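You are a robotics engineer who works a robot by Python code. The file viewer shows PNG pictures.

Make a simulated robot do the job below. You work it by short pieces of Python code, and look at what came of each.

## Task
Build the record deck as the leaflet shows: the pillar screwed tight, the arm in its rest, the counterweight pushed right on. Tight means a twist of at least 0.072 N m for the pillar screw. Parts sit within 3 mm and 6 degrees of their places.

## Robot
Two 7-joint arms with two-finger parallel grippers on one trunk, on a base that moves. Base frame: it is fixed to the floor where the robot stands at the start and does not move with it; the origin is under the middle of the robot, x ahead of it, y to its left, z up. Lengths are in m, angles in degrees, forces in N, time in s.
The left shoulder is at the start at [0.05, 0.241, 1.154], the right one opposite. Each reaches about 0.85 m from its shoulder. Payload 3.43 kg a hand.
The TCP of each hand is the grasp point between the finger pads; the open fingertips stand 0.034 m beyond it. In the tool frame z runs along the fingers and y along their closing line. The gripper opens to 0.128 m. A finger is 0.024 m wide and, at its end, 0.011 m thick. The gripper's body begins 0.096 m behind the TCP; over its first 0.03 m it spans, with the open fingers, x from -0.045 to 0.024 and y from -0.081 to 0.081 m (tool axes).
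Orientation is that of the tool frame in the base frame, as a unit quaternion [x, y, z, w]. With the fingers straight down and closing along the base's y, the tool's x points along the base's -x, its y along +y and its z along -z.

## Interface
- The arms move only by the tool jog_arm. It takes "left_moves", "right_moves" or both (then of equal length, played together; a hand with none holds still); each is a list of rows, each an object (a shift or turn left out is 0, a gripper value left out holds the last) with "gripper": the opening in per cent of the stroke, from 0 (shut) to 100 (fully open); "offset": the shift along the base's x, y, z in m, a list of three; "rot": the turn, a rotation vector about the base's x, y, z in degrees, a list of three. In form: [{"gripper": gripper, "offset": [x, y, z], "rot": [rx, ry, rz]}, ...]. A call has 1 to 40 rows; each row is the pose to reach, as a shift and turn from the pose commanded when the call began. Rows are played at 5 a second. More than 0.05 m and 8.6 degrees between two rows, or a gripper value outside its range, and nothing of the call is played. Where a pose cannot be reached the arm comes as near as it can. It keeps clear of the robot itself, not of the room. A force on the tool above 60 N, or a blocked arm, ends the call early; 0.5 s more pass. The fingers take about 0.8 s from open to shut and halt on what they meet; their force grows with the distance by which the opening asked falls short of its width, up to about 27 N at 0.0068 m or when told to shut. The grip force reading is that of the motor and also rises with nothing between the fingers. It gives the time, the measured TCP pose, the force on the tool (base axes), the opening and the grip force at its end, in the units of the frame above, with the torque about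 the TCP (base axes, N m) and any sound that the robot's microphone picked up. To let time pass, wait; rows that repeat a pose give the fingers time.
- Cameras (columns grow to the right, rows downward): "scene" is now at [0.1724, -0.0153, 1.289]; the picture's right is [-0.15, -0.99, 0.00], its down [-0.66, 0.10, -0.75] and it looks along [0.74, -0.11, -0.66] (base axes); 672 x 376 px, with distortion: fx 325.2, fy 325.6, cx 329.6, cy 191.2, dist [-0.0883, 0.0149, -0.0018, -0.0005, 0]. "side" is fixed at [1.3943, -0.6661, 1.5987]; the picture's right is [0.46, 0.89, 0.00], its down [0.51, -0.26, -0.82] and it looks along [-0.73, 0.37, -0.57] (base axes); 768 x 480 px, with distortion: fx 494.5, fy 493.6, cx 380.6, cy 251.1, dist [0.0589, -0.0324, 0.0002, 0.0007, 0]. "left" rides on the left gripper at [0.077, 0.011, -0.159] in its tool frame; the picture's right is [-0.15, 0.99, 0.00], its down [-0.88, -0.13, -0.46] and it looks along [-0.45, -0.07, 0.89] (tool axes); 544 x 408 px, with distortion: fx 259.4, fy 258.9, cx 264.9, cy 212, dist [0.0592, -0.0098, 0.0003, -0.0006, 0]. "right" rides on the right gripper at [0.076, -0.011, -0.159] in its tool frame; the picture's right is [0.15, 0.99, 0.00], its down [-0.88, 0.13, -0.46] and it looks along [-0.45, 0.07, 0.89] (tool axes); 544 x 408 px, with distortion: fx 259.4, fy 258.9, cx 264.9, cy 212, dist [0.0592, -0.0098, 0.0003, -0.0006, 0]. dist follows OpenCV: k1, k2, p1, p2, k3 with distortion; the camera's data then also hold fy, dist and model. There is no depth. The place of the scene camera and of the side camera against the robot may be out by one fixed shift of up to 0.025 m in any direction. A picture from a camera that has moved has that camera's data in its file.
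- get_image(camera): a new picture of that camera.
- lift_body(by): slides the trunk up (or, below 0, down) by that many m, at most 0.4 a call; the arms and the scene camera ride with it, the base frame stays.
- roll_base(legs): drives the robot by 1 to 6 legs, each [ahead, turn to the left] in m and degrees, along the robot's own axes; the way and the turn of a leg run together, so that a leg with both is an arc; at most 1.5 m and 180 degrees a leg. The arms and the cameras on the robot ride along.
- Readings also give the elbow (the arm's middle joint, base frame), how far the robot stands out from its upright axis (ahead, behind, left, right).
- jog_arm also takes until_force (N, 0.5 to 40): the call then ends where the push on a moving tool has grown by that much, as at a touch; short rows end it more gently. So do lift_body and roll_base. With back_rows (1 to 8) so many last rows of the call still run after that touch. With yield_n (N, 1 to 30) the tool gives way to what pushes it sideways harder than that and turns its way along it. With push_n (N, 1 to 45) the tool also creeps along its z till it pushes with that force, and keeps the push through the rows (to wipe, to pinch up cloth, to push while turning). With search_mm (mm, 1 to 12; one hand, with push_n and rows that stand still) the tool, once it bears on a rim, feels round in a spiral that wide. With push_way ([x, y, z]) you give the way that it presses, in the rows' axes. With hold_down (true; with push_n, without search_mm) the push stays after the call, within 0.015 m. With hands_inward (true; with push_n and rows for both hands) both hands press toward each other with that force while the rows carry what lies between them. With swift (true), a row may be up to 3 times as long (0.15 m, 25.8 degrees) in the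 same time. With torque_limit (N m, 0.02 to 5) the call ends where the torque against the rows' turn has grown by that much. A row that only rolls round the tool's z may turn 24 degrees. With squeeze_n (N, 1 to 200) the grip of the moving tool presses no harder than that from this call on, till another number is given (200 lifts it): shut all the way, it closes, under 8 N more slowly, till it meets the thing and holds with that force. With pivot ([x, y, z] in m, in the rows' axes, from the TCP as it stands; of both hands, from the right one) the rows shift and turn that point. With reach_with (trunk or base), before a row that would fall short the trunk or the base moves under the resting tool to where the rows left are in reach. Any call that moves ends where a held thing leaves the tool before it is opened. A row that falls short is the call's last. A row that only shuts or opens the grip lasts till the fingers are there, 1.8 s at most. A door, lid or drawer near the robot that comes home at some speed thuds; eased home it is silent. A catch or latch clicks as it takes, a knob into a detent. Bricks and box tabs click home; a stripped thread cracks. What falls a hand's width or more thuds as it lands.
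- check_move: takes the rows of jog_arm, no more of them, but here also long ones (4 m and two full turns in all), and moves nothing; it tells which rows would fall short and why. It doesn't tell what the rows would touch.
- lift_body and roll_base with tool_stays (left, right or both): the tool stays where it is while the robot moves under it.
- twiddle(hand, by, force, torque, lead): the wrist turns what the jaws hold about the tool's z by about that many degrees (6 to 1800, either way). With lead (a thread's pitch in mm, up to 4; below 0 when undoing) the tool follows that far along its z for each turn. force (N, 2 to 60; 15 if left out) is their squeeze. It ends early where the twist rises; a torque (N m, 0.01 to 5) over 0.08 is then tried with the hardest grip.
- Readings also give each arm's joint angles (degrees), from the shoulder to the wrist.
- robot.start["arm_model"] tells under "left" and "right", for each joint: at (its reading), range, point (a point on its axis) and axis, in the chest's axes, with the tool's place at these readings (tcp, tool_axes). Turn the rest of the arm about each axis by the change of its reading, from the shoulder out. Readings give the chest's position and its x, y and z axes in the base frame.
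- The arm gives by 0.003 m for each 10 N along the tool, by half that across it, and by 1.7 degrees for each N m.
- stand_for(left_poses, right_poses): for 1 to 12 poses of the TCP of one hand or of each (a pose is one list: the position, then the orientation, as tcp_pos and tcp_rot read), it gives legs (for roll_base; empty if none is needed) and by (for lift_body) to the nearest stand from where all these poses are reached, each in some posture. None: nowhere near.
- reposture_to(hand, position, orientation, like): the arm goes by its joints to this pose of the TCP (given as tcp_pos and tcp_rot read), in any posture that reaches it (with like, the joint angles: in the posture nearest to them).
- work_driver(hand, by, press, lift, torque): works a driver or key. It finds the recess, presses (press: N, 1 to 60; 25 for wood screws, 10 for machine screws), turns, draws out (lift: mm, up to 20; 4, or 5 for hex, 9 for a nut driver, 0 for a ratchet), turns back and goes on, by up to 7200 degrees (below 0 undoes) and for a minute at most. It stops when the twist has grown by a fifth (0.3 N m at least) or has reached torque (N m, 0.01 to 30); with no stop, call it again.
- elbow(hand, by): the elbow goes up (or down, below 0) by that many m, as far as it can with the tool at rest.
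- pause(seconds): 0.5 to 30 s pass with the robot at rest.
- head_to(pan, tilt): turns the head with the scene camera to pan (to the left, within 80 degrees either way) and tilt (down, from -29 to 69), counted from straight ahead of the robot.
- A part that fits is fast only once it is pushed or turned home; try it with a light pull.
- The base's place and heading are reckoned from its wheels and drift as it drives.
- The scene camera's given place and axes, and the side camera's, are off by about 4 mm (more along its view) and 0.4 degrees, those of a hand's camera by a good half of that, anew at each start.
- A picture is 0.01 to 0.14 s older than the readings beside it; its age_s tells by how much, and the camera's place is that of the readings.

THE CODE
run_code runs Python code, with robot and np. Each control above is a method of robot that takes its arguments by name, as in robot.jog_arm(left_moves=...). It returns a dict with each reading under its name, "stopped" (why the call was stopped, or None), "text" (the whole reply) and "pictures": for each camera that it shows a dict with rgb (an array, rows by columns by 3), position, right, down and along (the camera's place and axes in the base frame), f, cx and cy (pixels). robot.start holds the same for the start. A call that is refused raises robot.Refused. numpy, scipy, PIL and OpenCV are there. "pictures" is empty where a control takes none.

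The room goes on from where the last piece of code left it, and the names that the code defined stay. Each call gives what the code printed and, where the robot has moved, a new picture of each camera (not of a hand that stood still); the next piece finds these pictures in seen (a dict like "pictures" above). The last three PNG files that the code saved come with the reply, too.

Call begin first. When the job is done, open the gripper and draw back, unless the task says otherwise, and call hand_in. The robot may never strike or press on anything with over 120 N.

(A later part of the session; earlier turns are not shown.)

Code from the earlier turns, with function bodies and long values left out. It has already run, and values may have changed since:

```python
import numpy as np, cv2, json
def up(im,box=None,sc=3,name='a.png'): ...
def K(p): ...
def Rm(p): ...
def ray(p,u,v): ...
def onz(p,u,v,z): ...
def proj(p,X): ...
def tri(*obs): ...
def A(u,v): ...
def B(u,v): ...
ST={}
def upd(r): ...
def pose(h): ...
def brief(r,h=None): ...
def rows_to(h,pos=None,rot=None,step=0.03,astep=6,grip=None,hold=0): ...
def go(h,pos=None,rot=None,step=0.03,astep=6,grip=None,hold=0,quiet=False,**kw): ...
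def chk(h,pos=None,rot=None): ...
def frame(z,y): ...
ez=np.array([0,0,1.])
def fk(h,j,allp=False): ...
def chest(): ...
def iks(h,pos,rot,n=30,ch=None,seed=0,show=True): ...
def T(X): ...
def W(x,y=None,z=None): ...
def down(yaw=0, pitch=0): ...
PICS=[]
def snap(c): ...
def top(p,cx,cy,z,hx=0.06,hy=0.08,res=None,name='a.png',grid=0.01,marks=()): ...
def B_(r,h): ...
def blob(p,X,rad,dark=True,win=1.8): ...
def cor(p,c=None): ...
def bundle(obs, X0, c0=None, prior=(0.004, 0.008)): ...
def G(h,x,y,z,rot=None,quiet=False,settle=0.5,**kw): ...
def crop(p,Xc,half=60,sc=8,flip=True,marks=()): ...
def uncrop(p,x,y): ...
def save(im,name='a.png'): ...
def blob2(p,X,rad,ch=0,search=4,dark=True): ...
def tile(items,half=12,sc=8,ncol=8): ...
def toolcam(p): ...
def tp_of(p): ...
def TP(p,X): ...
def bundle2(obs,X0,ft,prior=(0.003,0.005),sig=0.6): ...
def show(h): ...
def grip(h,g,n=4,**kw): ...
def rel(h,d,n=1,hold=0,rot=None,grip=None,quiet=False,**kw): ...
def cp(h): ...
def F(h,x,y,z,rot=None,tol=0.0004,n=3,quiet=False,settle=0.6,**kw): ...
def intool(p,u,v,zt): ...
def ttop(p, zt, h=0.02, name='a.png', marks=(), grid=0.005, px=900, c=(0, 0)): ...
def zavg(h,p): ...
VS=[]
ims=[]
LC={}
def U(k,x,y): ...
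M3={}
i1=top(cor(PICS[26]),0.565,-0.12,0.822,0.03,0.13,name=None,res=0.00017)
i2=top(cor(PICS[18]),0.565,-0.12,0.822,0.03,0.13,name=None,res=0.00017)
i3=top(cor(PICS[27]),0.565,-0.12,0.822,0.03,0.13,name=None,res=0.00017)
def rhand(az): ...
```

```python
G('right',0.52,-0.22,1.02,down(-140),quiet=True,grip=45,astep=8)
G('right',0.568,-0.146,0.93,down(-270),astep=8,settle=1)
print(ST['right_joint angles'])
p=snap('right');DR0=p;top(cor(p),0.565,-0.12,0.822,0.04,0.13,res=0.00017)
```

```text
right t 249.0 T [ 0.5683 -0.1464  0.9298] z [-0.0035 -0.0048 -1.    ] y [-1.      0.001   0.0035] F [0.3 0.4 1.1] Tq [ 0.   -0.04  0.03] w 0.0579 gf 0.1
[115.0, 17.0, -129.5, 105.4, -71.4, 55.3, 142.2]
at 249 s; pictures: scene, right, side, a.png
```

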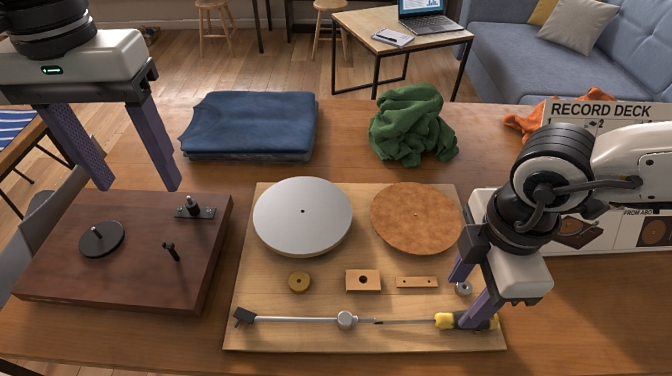

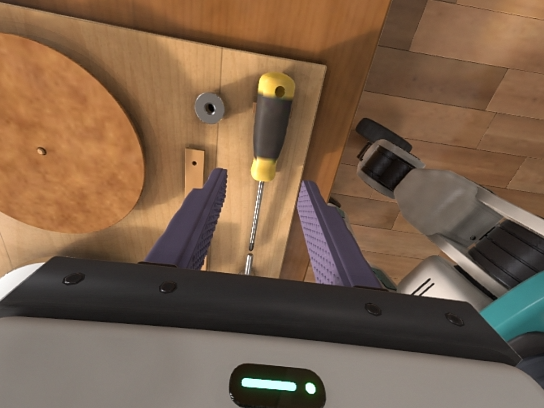

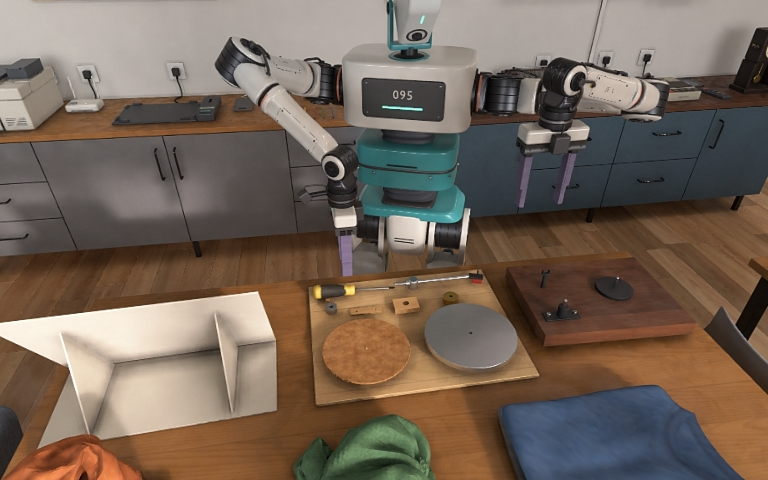

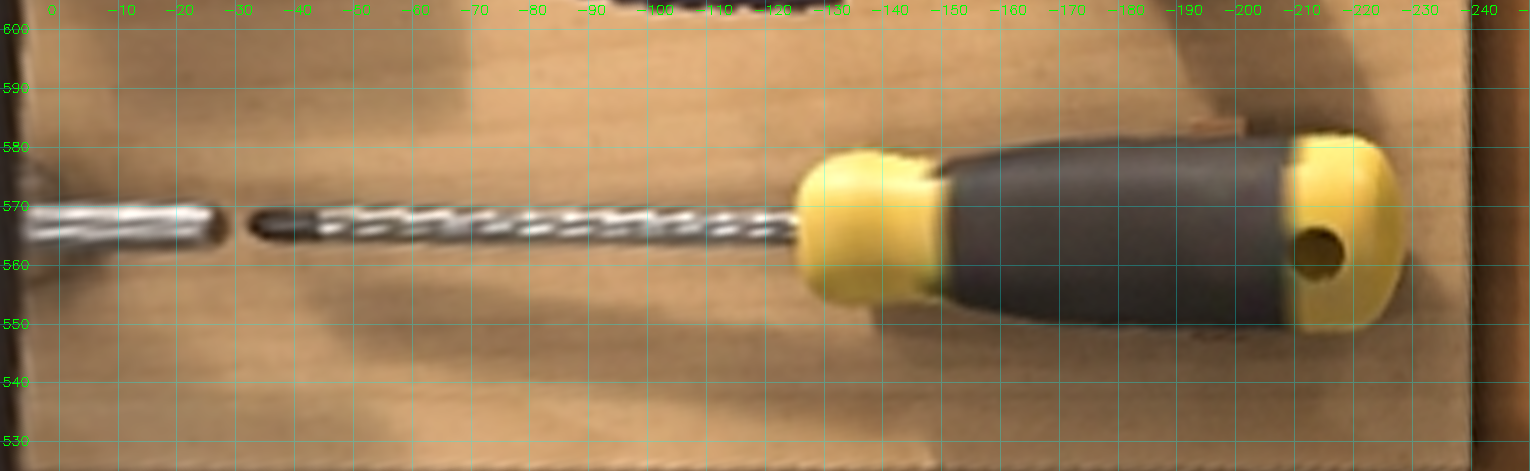

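```python
G('right',0.5665,-0.146,0.865,down(-270),step=0.012,grip=35)
r=rel('right',(0,0,-0.03),n=15,until_force=3)
rel('right',(0,0,0.002),n=1,hold=1)
p=snap('right');print(T(tp_of(p)[0]));i1=ttop(p,0.022,h=0.1,grid=0.01,name=None,px=800)
grip('right',0,6)
p=snap('right');DRG=(pose('right'),tp_of(p));i2=ttop(p,0.022,h=0.1,grid=0.01,name=None,px=800);save(np.hstack([i1,i2]))
```

```text
right t 251.1 T [ 0.5659 -0.145   0.8628] z [ 0.0007  0.0044 -1.    ] y [-1.     -0.0018 -0.0007] F [-0.4 -0.3 -0.5] Tq [ 0.01 -0.02  0.01] w 0.0449 gf 0.1
right t 254.2 T [ 0.5659 -0.1458  0.8431] z [-0.0004  0.0028 -1.    ] y [-1.     -0.0018  0.0004] F [-0.4 -0.3 -0.1] Tq [-0.01 -0.   -0.01] w 0.0449 gf 0.2
STOPPED stopped in row 13 (right hand): the force on the tool changed by as much as was asked; the commanded pose now lies on the row's line, as far along as the tool got
  > right joints allow a turn about the tool's z of: [30.0, -320.0]
  > stopped in row 13 (right hand): the force on the tool changed by as much as was asked; the commanded pose now lies on the row's line, as far along as the tool got
right t 254.6 T [ 0.5679 -0.1445  0.8437] z [ 0.0007  0.0044 -1.    ] y [-1.     -0.0018 -0.0007] F [ 0.2  0.6 -0.3] Tq [ 0.   -0.01 -0.01] w 0.0449 gf 0.1
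  > right joints allow a turn about the tool's z of: [30.0, -320.0]
[ 0.5684 -0.1448  0.8438]
right t 256.4 T [ 0.5678 -0.1447  0.8437] z [-0.0004  0.0028 -1.    ] y [-1.     -0.0018  0.0004] F [0.5 0.7 0.7] Tq [-0.01 -0.01  0.  ] w 0.0268 gf 27.3
  > right joints allow a turn about the tool's z of: [30.0, -320.0]
at 256 s; pictures: scene, right, side, a.png
```

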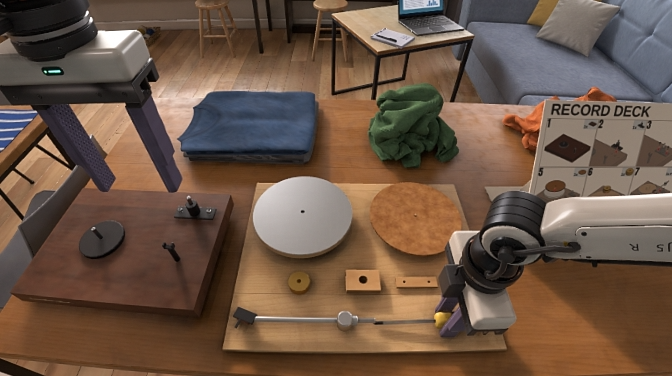

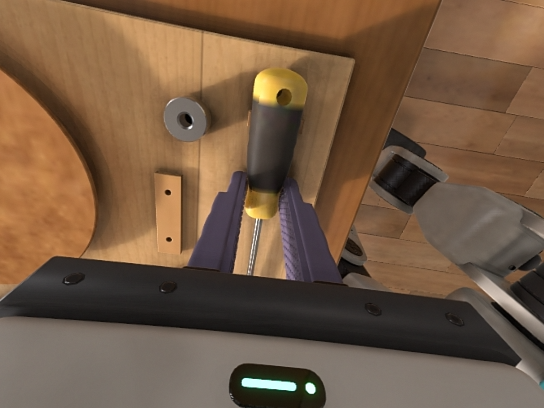

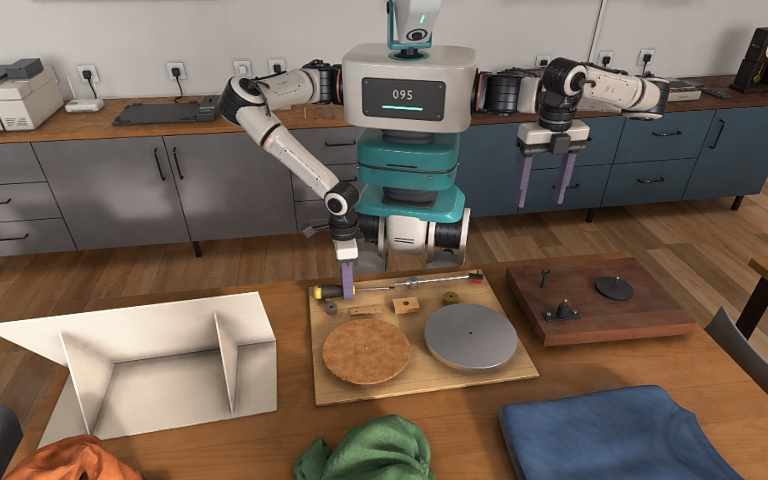

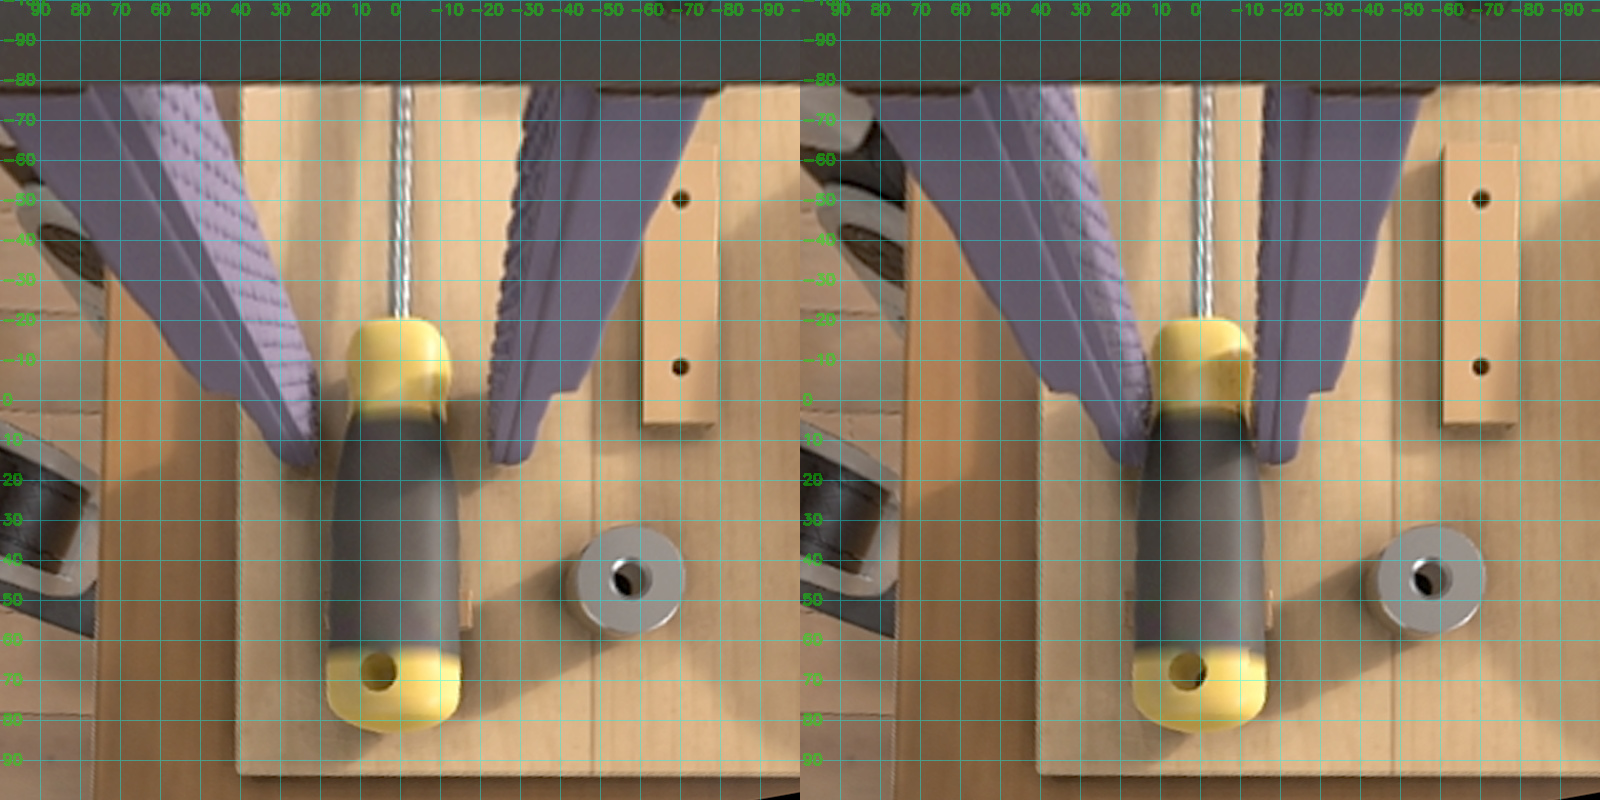

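```python
rel('right',(0,-0.004,0.008),n=4,quiet=True)
rel('right',(0,-0.004,0.03),n=4)
G('right',0.56,-0.12,1.0,down(-270),quiet=True)
p=snap('right');i1=ttop(p,0.022,h=0.1,grid=0.01,name='a.png',px=800)
G('right',0.57,-0.08,1.02,down(-180),quiet=True)
G('right',0.59,-0.04,1.02,down(-100),quiet=True)
print(ST['right_joint angles'])
chk('right',W(0.60,-0.02,1.01),rhand(70))
```

```text
right t 258.7 T [ 0.566  -0.1546  0.883 ] z [ 0.0007  0.0044 -1.    ] y [-1.     -0.0035 -0.0007] F [-0.5  0.  -0.9] Tq [-0.    0.01  0.  ] w 0.0268 gf 27.2
  > right joints allow a turn about the tool's z of: [30.0, -310.0]
[103.7, 9.6, -97.8, 95.7, -76.4, 83.1, -17.3]
every row is in reach
at 268 s; pictures: scene, right, side, a.png
```

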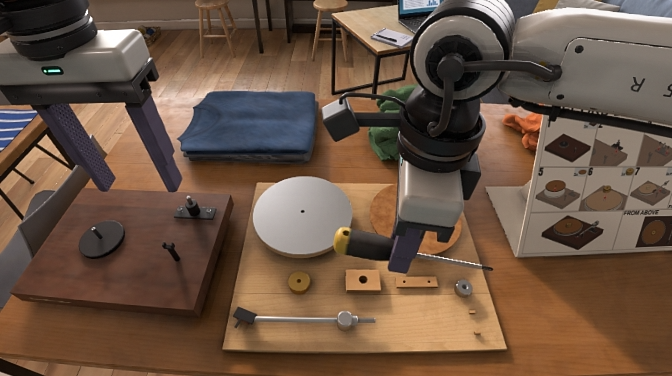

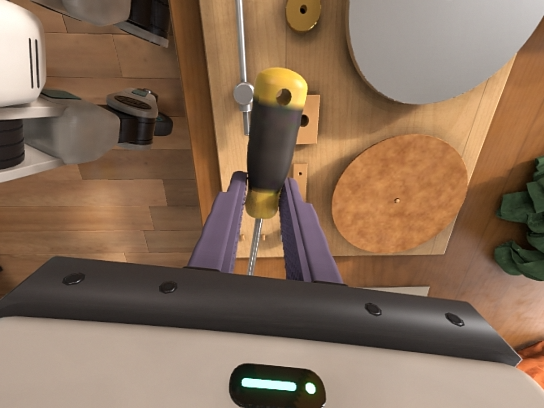

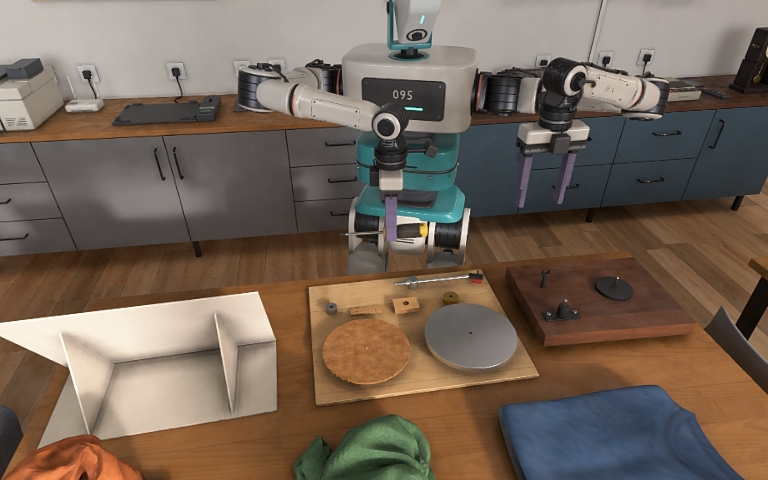

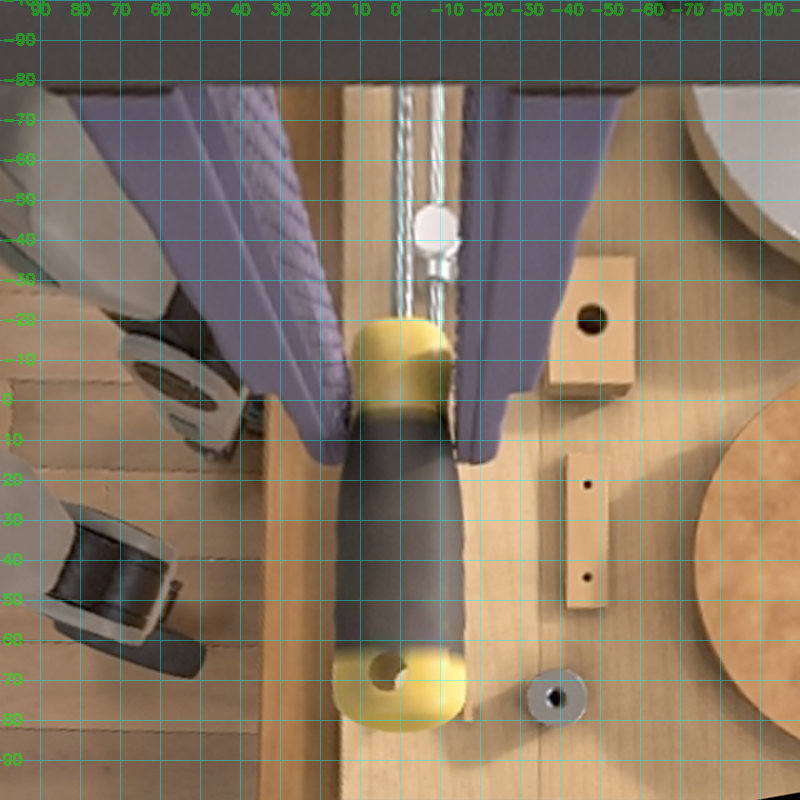

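```python
G('right',0.60,-0.02,1.01,rhand(70),settle=1)
print(ST['right_joint angles'])
a,b=cp('right');DA=a+b.apply([0,0,0.022]);print(T(DA))
DV=[]
for (x,y,z,yaw,pit) in [(0.64,0.10,1.10,-110,35),(0.68,0.04,1.12,-170,25)]:
    try: G('left',x,y,z,down(yaw,pit),grip=100);DV.append(snap('left'))
    except RuntimeError: pass
print(ST['left_joint angles'])
ims=[]
for p in DV:
    mk=[a+b.apply([x,0,0.022-0.035*x]) for x in(-0.117,-0.02,0.083)]
    ims.append(crop(p,DA,(90,130),4,flip=False,marks=mk));LC[p['id']]=p['lastcrop']
save(np.hstack(ims))
```

```text
right t 272.5 T [ 0.6008 -0.0193  1.0104] z [ 0.341   0.94   -0.0044] y [ 0.9401 -0.341  -0.0006] F [ 0.6  0.6 -1. ] Tq [-0.03  0.    0.02] w 0.0268 gf 27.4
[36.9, 38.2, -59.3, 102.7, -41.7, 39.0, -87.6]
[0.6079 0.     1.011 ]
left t 277.1 T [0.6399 0.1001 1.1001] z [-0.1955 -0.5364 -0.821 ] y [ 0.9409 -0.3387 -0.0028] F [ 1.1 -0.3 -0.6] Tq [ 0.03 -0.01  0.  ] w 0.1278 gf 0.0
left t 280.3 T [0.681  0.0399 1.1218] z [-0.4195 -0.0762 -0.9045] y [ 0.1687 -0.9857  0.0048] F [ 0.   0.6 -0.2] Tq [ 0.02 -0.   -0.01] w 0.1278 gf 0.0
[98.3, 30.8, -81.4, 76.6, 120.1, -107.4, -94.5]
at 280 s; pictures: scene, right, left, side, a.png
```

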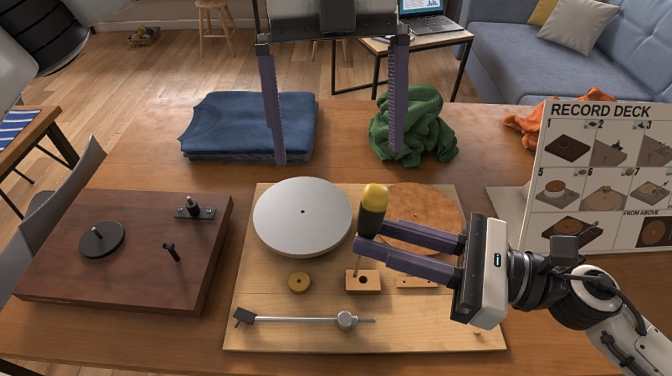

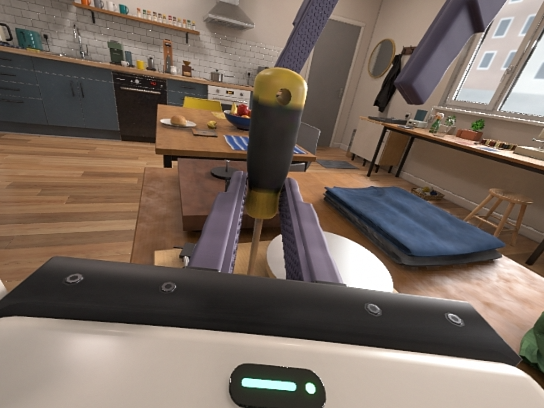

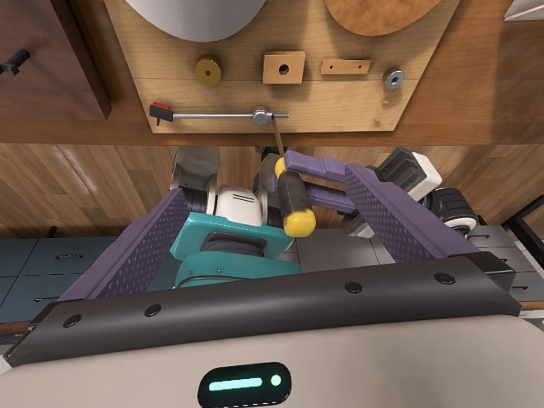

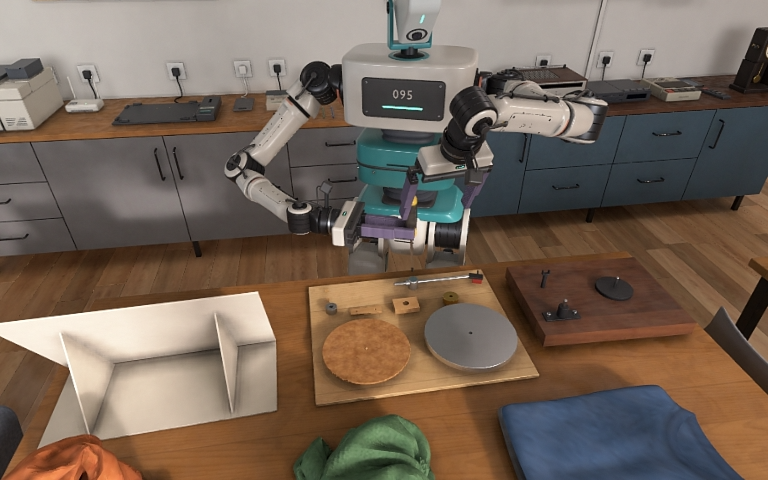

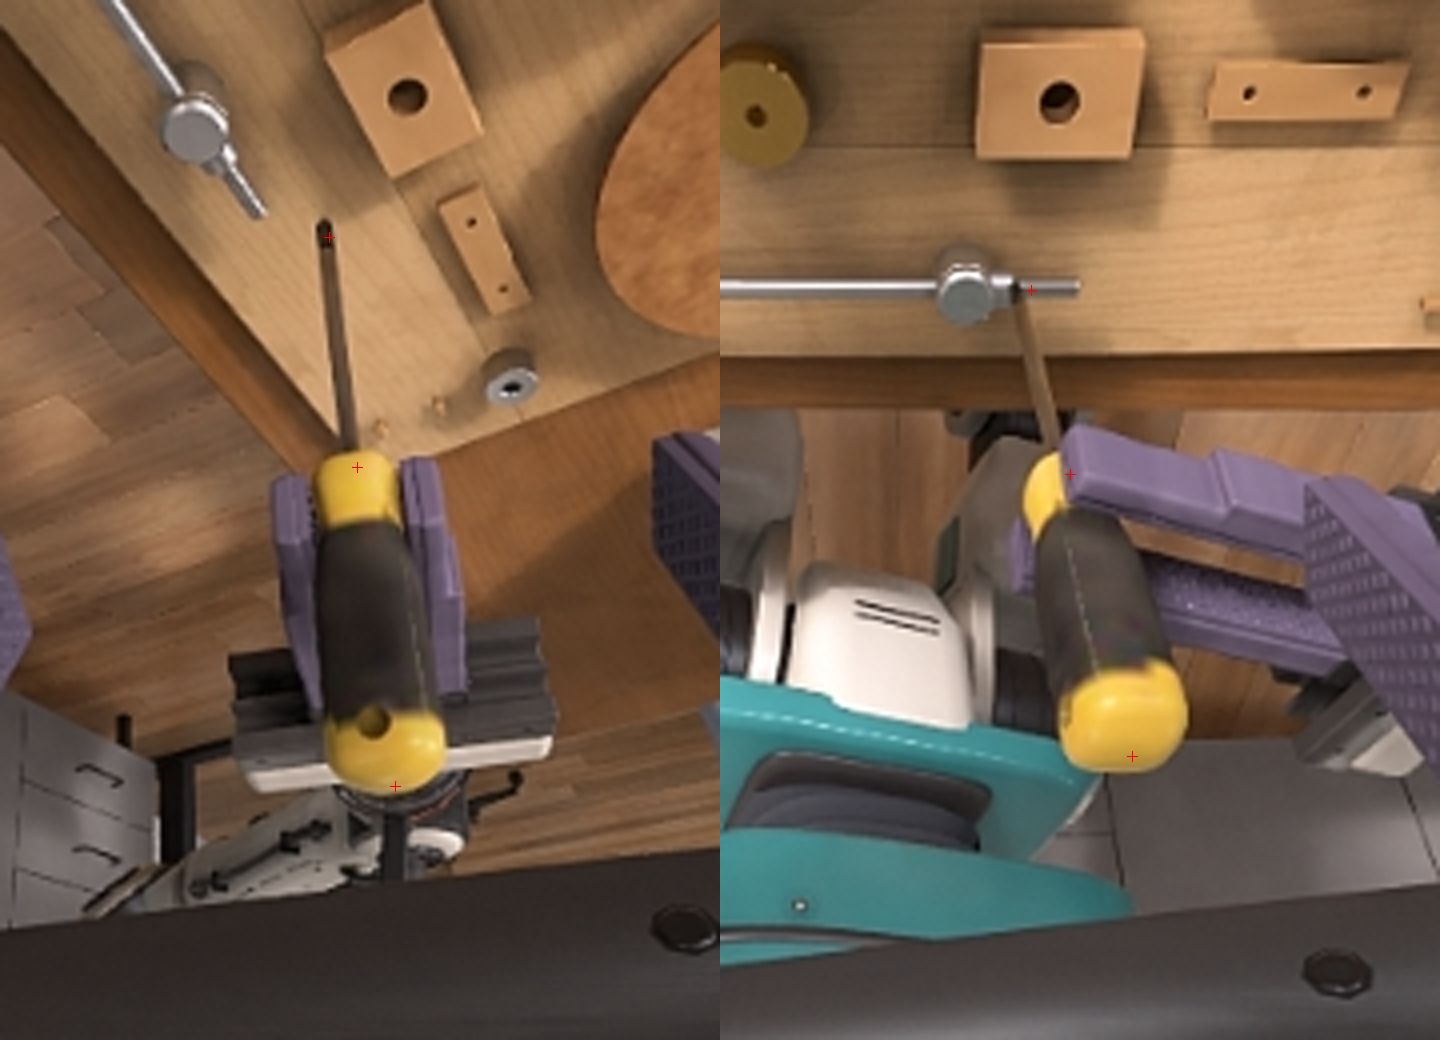

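```python
def plane(k,pts):
    ds=[ray(*U(k,*q))[1] for q in pts];o=ray(*U(k,*pts[0]))[0]
    n_=np.linalg.svd(np.array(ds))[2][-1];print(np.array(ds)@n_);return o,n_
kA,kB=DV[0]['id'],DV[1]['id']
oA,nA=plane(kA,[(324,225),(337,340),(350,452),(386,750)]);oB,nB=plane(kB,[(1017,290),(1034,368),(1051,445),(1123,725)])
ax=np.cross(nA,nB);ax/=np.linalg.norm(ax);ax*=-np.sign(ax[2])
def axpt(z): return np.linalg.solve(np.array([nA,nB,ez]),[nA@oA,nB@oB,z])
print('axis',T(ax),'in right tool',b.inv().apply(ax));
for z in(1.09,1.01,0.89):print(T(axpt(z)),b.inv().apply(axpt(z)-a))
tipX=tri(U(kA,324,220),U(kB,1016,284));print(T(tipX[0]),tipX[1])
QL=frame(ax,b.apply([0,0,1]))
print(T(QL.as_matrix()[:,0]))
G('left',0.64,0.04,1.16,down(-100),quiet=True)
G('left',*T(axpt(1.15)),QL,grip=45,settle=1)
p=snap('left');ttop(p,zavg('left',p)-1.088,h=0.04,px=800)
```

```text
[ 0.0003 -0.0001 -0.0004  0.0002]
[ 0.0015 -0.0002 -0.0019  0.0007]
axis [ 0.0188  0.0563 -0.9982] in right tool [-0.9979 -0.0006  0.0644]
[ 0.606 -0.002  1.09 ] [ 0.079  -0.0012  0.019 ]
[0.6075 0.0025 1.01  ] [-0.001  -0.0013  0.0242]
[0.6097 0.0093 0.89  ] [-0.1209 -0.0014  0.0319]
[0.6098 0.0085 0.891 ] [0.0, 0.0]
[-0.9394  0.3427  0.0016]
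left t 288.0 T [ 0.6079 -0.0053  1.15  ] z [ 0.015   0.0517 -0.9985] y [0.3406 0.9387 0.0537] F [-1.1  0.6  0.6] Tq [-0.    0.01 -0.01] w 0.0575 gf 0.1
at 288 s; pictures: scene, left, side, a.png
```

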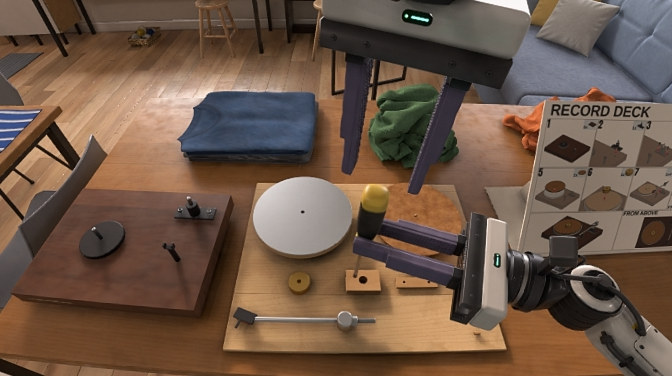

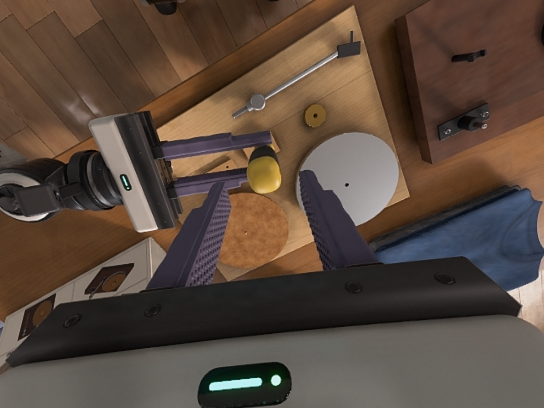

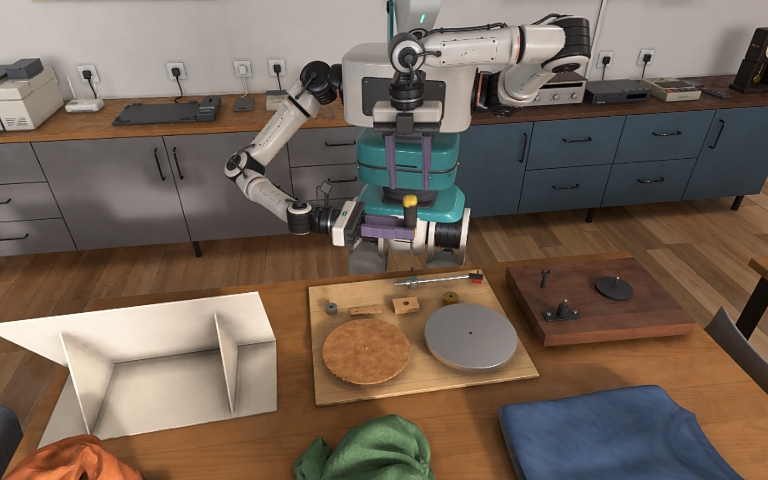

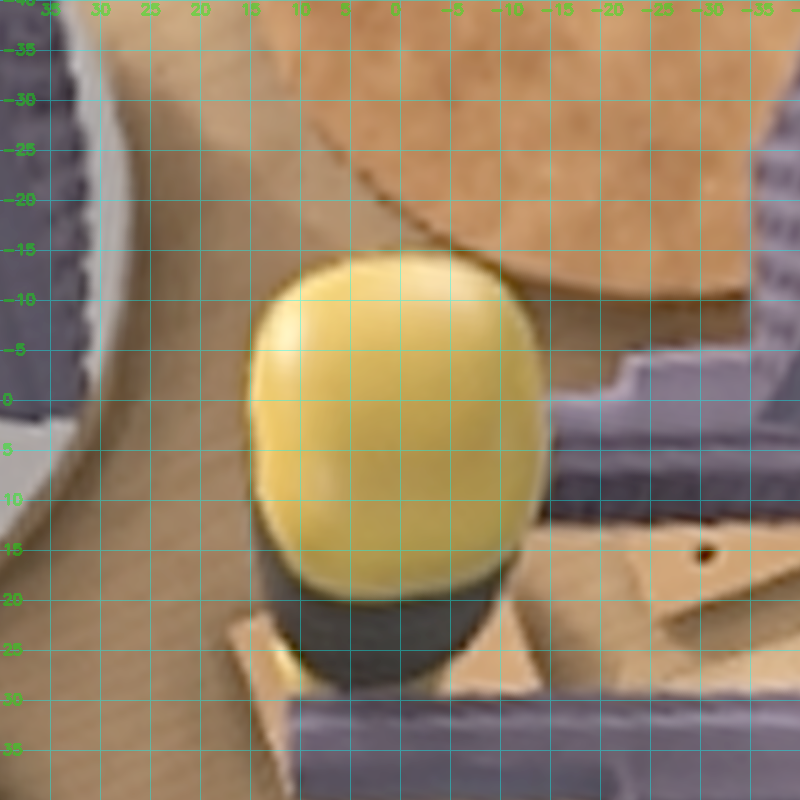

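```python
G('left',*T(axpt(1.066)),QL,step=0.012,settle=1,until_force=4)
p=snap('left');a2,b2=tp_of(p)
i1=ttop(p,-0.020,h=0.04,px=800,name=None);i2=ttop(p,0.175,h=0.04,px=800,name=None);save(np.hstack([i1,i2]))
q=snap('right');up(q['rgb'],(190,20,360,260),4,'b.png')
```

```text
left t 292.7 T [0.6047 0.0003 1.0655] z [ 0.017   0.0517 -0.9985] y [0.3406 0.9386 0.0544] F [-0.8 -1.3  0.1] Tq [-0.01  0.02 -0.02] w 0.0575 gf 0.1
at 293 s; pictures: scene, left, side, a.png, b.png
```

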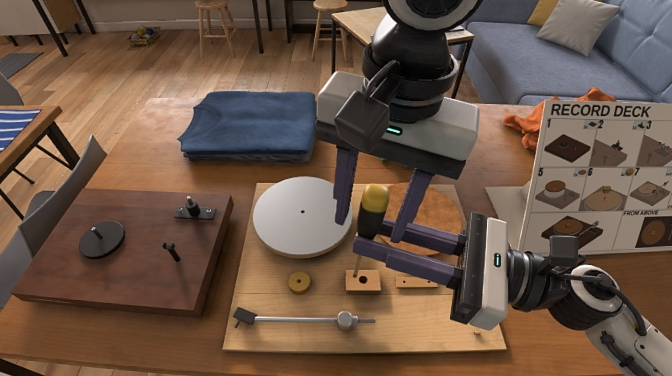

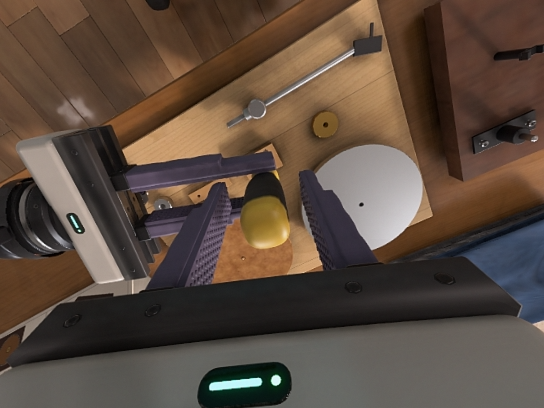

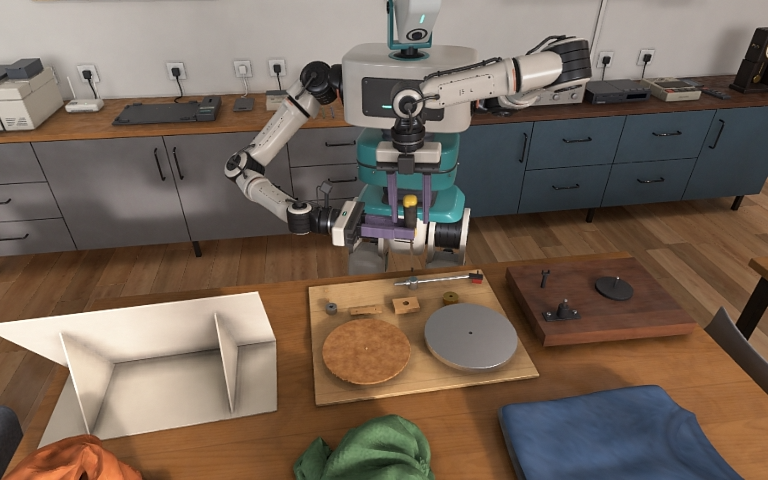

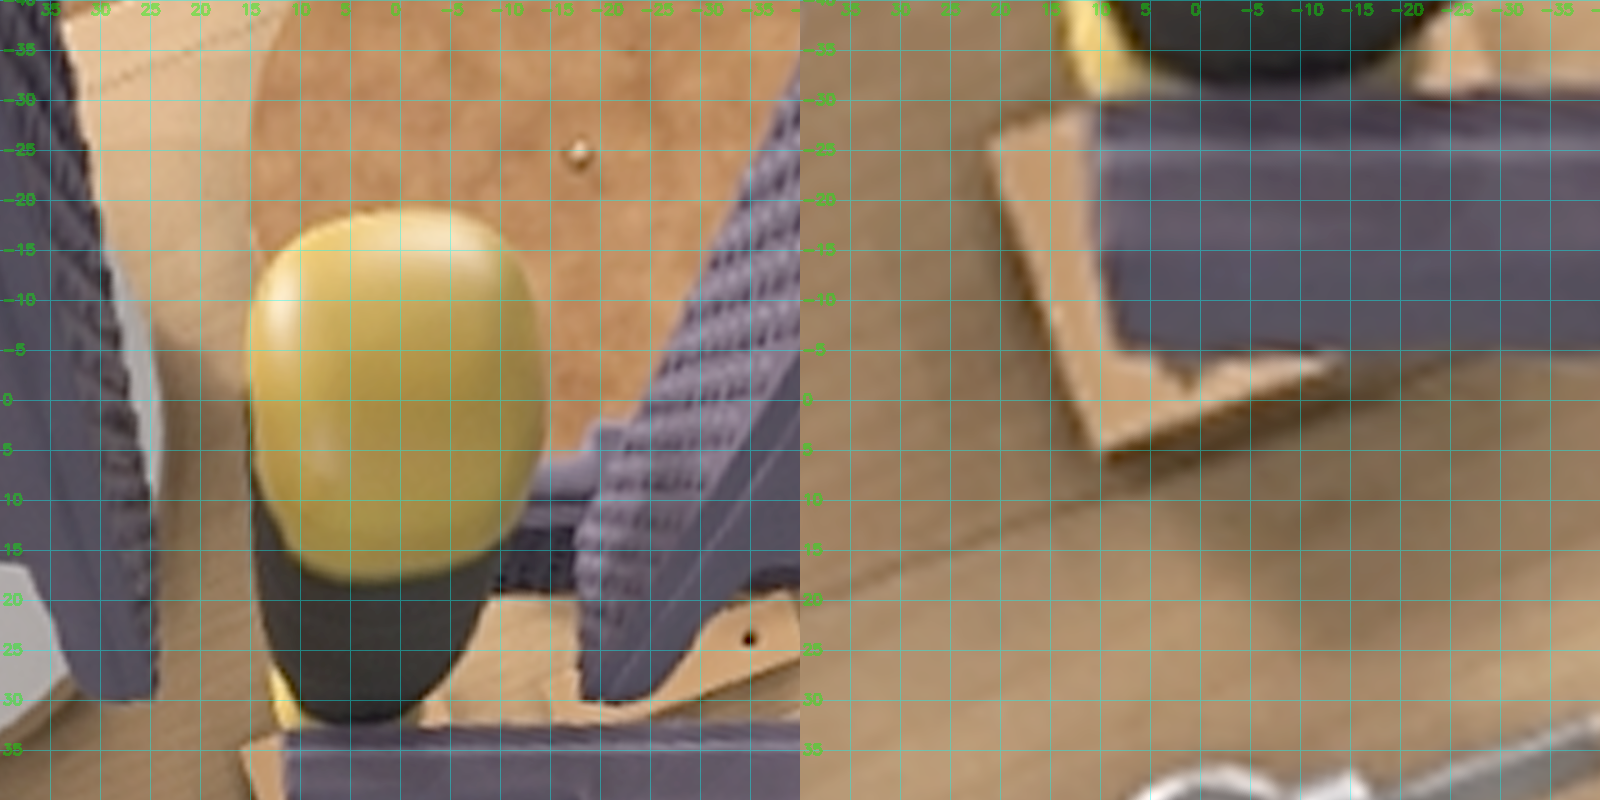

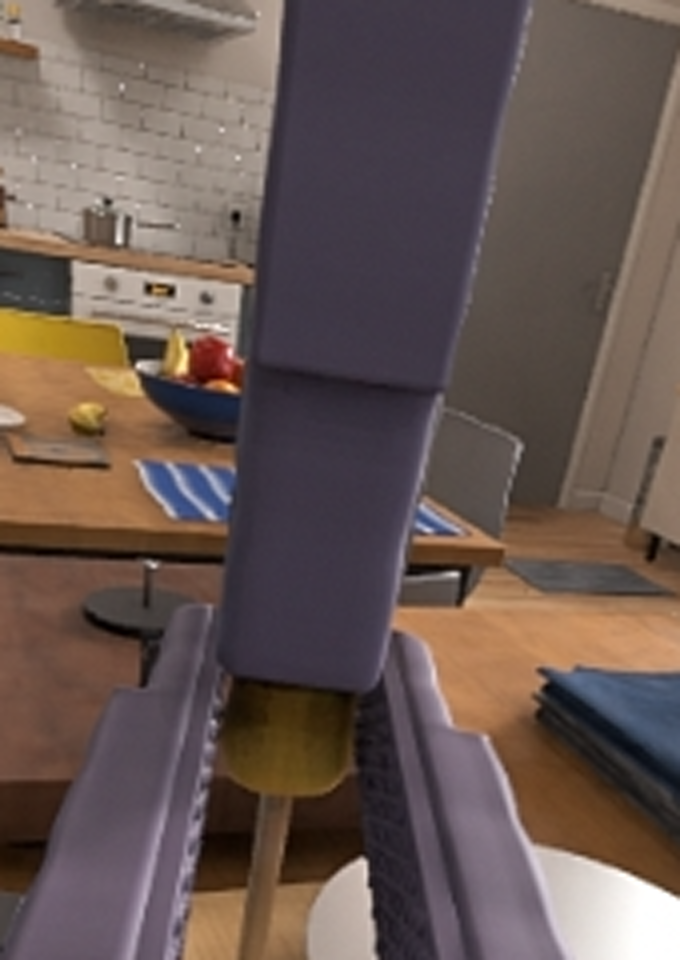

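```python
rel('left',(0.0014,-0.0003,0),n=1,hold=2,quiet=True)
r=grip('left',0,7);B_(r,'right')
HAND=dict(l=pose('left'),r=pose('right'))
p=snap('left');i1=ttop(p,0.175,h=0.03,px=600,name=None)
r=grip('right',45,4);B_(r,'left')
zr=T(pose('right')[1].apply([0,0,1]))
rel('right',tuple(-0.09*zr),n=6,quiet=True)
p=snap('left');i2=ttop(p,0.175,h=0.03,px=600,name=None);i3=ttop(p,-0.02,h=0.03,px=600,name=None);save(np.hstack([i1,i2,i3]))
q=snap('right');up(q['rgb'],(150,0,400,300),3,'b.png')
```

```text
left t 295.8 T [ 0.6059 -0.0004  1.0648] z [ 0.0151  0.0597 -0.9981] y [0.3406 0.9382 0.0613] F [0.  0.6 0.3] Tq [ 0.03 -0.05 -0.01] w 0.0286 gf 26.8
  > left joints allow a turn about the tool's z of: [250.0, -120.0]
right t 295.8 T [ 0.6007 -0.0193  1.0103] z [ 0.3428  0.9394 -0.0025] y [ 0.9394 -0.3428 -0.0012] F [ 0.2 -0.3 -1.4] Tq [-0.04 -0.   -0.03] w 0.0265 gf 26.5
  > left joints allow a turn about the tool's z of: [250.0, -120.0]
right t 297.2 T [ 0.6011 -0.0187  1.0116] z [ 0.3458  0.9383 -0.0038] y [ 0.9383 -0.3458 -0.0019] F [-0.4  0.4 -0.4] Tq [ 0.03 -0.02 -0.04] w 0.0576 gf 0.0
  > right joints allow a turn about the tool's z of: [340.0, -100.0]
left t 297.2 T [ 0.6058 -0.0005  1.0645] z [ 0.0152  0.0597 -0.9981] y [0.3423 0.9376 0.0612] F [-0.   0.4  0. ] Tq [0.02 0.03 0.01] w 0.0286 gf 26.7
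  > right joints allow a turn about the tool's z of: [340.0, -100.0]
at 299 s; pictures: scene, right, left, side, a.png, b.png
```

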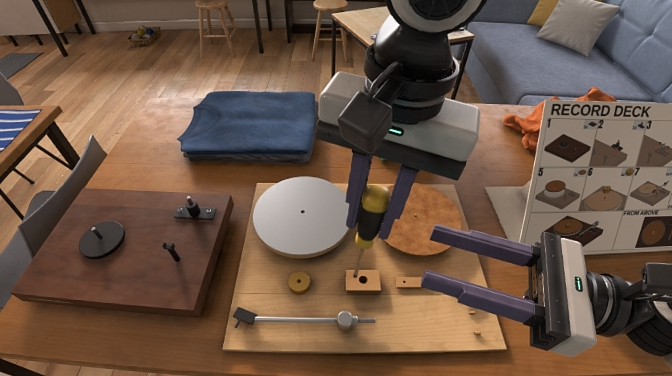

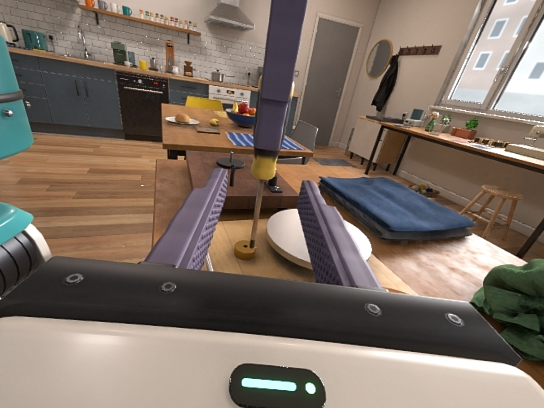

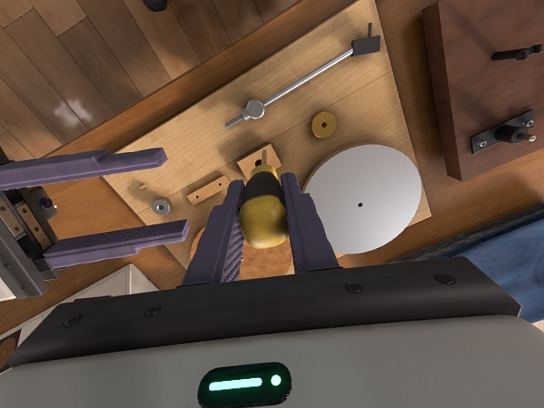

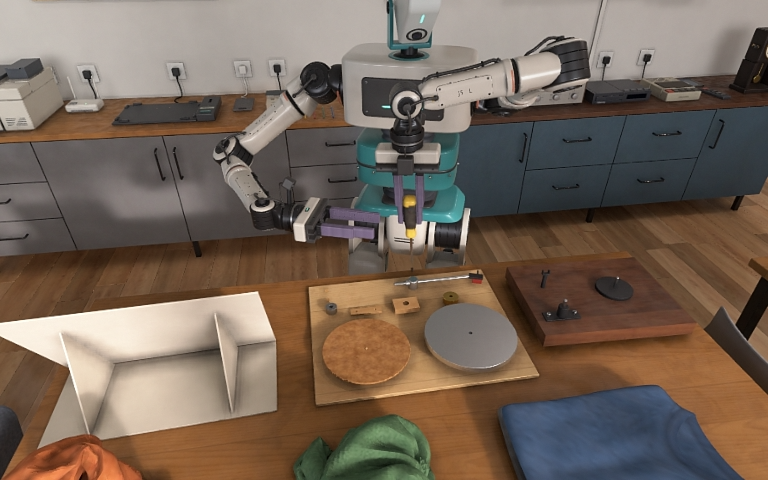

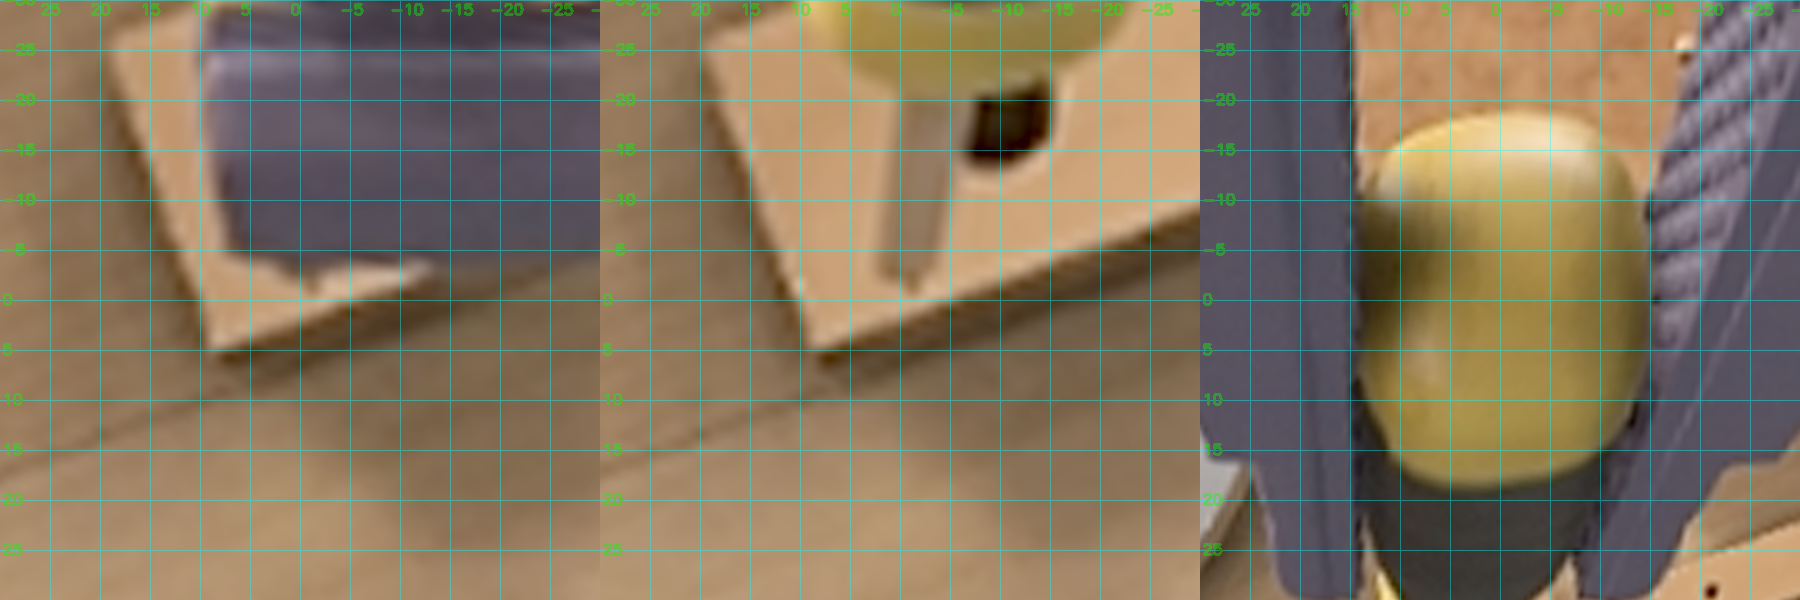

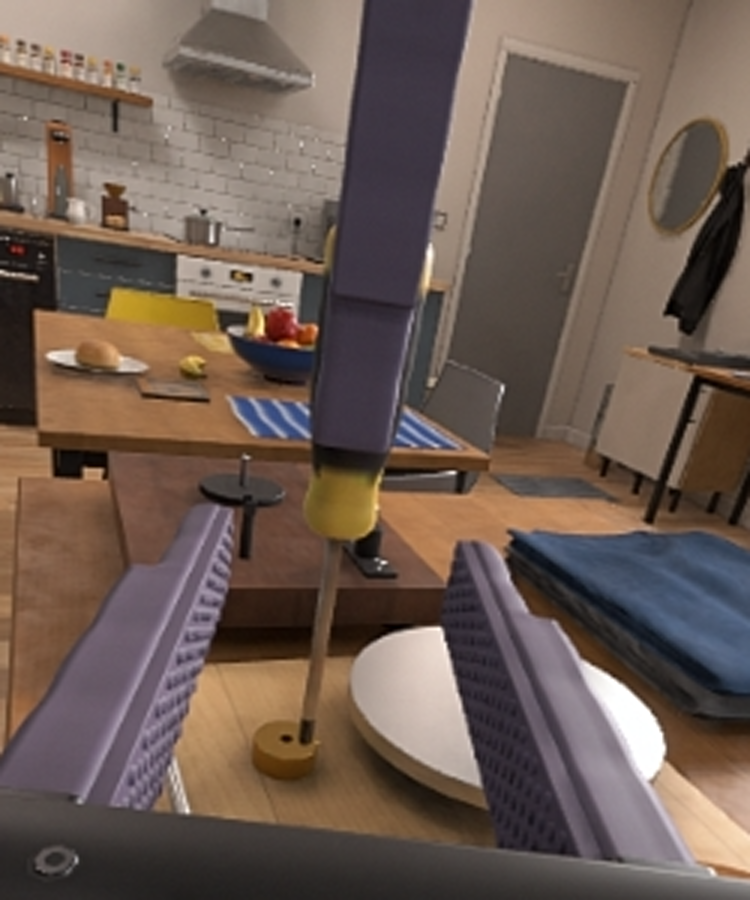

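```python
G('left',0.66,0.12,1.12,down(-20),quiet=True)
G('left',0.7711,0.346,1.10,down(-10),quiet=True)
G('left',0.7711,0.346,1.05,down(-10),step=0.012,settle=1)
print(ST['left_joint angles'])
G('right',0.65,0.15,0.95,rhand(55),grip=100,settle=1)
p=snap('left');zt=zavg('left',p)-0.8565;print(zt)
i1=ttop(p,zt,h=0.02,px=800,name=None);i2=ttop(p,0.174,h=0.02,px=800,name=None);save(np.hstack([i1,i2]))
q=snap('right');save(crop(q,W(0.77,0.33,0.87),50,8,flip=False),'b.png')
```

```text
left t 306.0 T [0.7719 0.3451 1.0507] z [-0.0017 -0.0041 -1.    ] y [ 0.1737  0.9848 -0.0044] F [-0.8 -0.4 -0.4] Tq [ 0.04 -0.01 -0.03] w 0.0286 gf 27.3
[124.9, 75.0, -118.7, 97.3, 99.3, -94.0, 32.1]
right t 309.5 T [0.6513 0.1497 0.9506] z [0.5693 0.8221 0.0009] y [ 0.8221 -0.5693  0.0018] F [-0.3  0.1  0.9] Tq [ 0.05  0.01 -0.01] w 0.1277 gf 0.0
0.19439096477189355
at 309 s; pictures: scene, right, left, side, a.png, b.png
```

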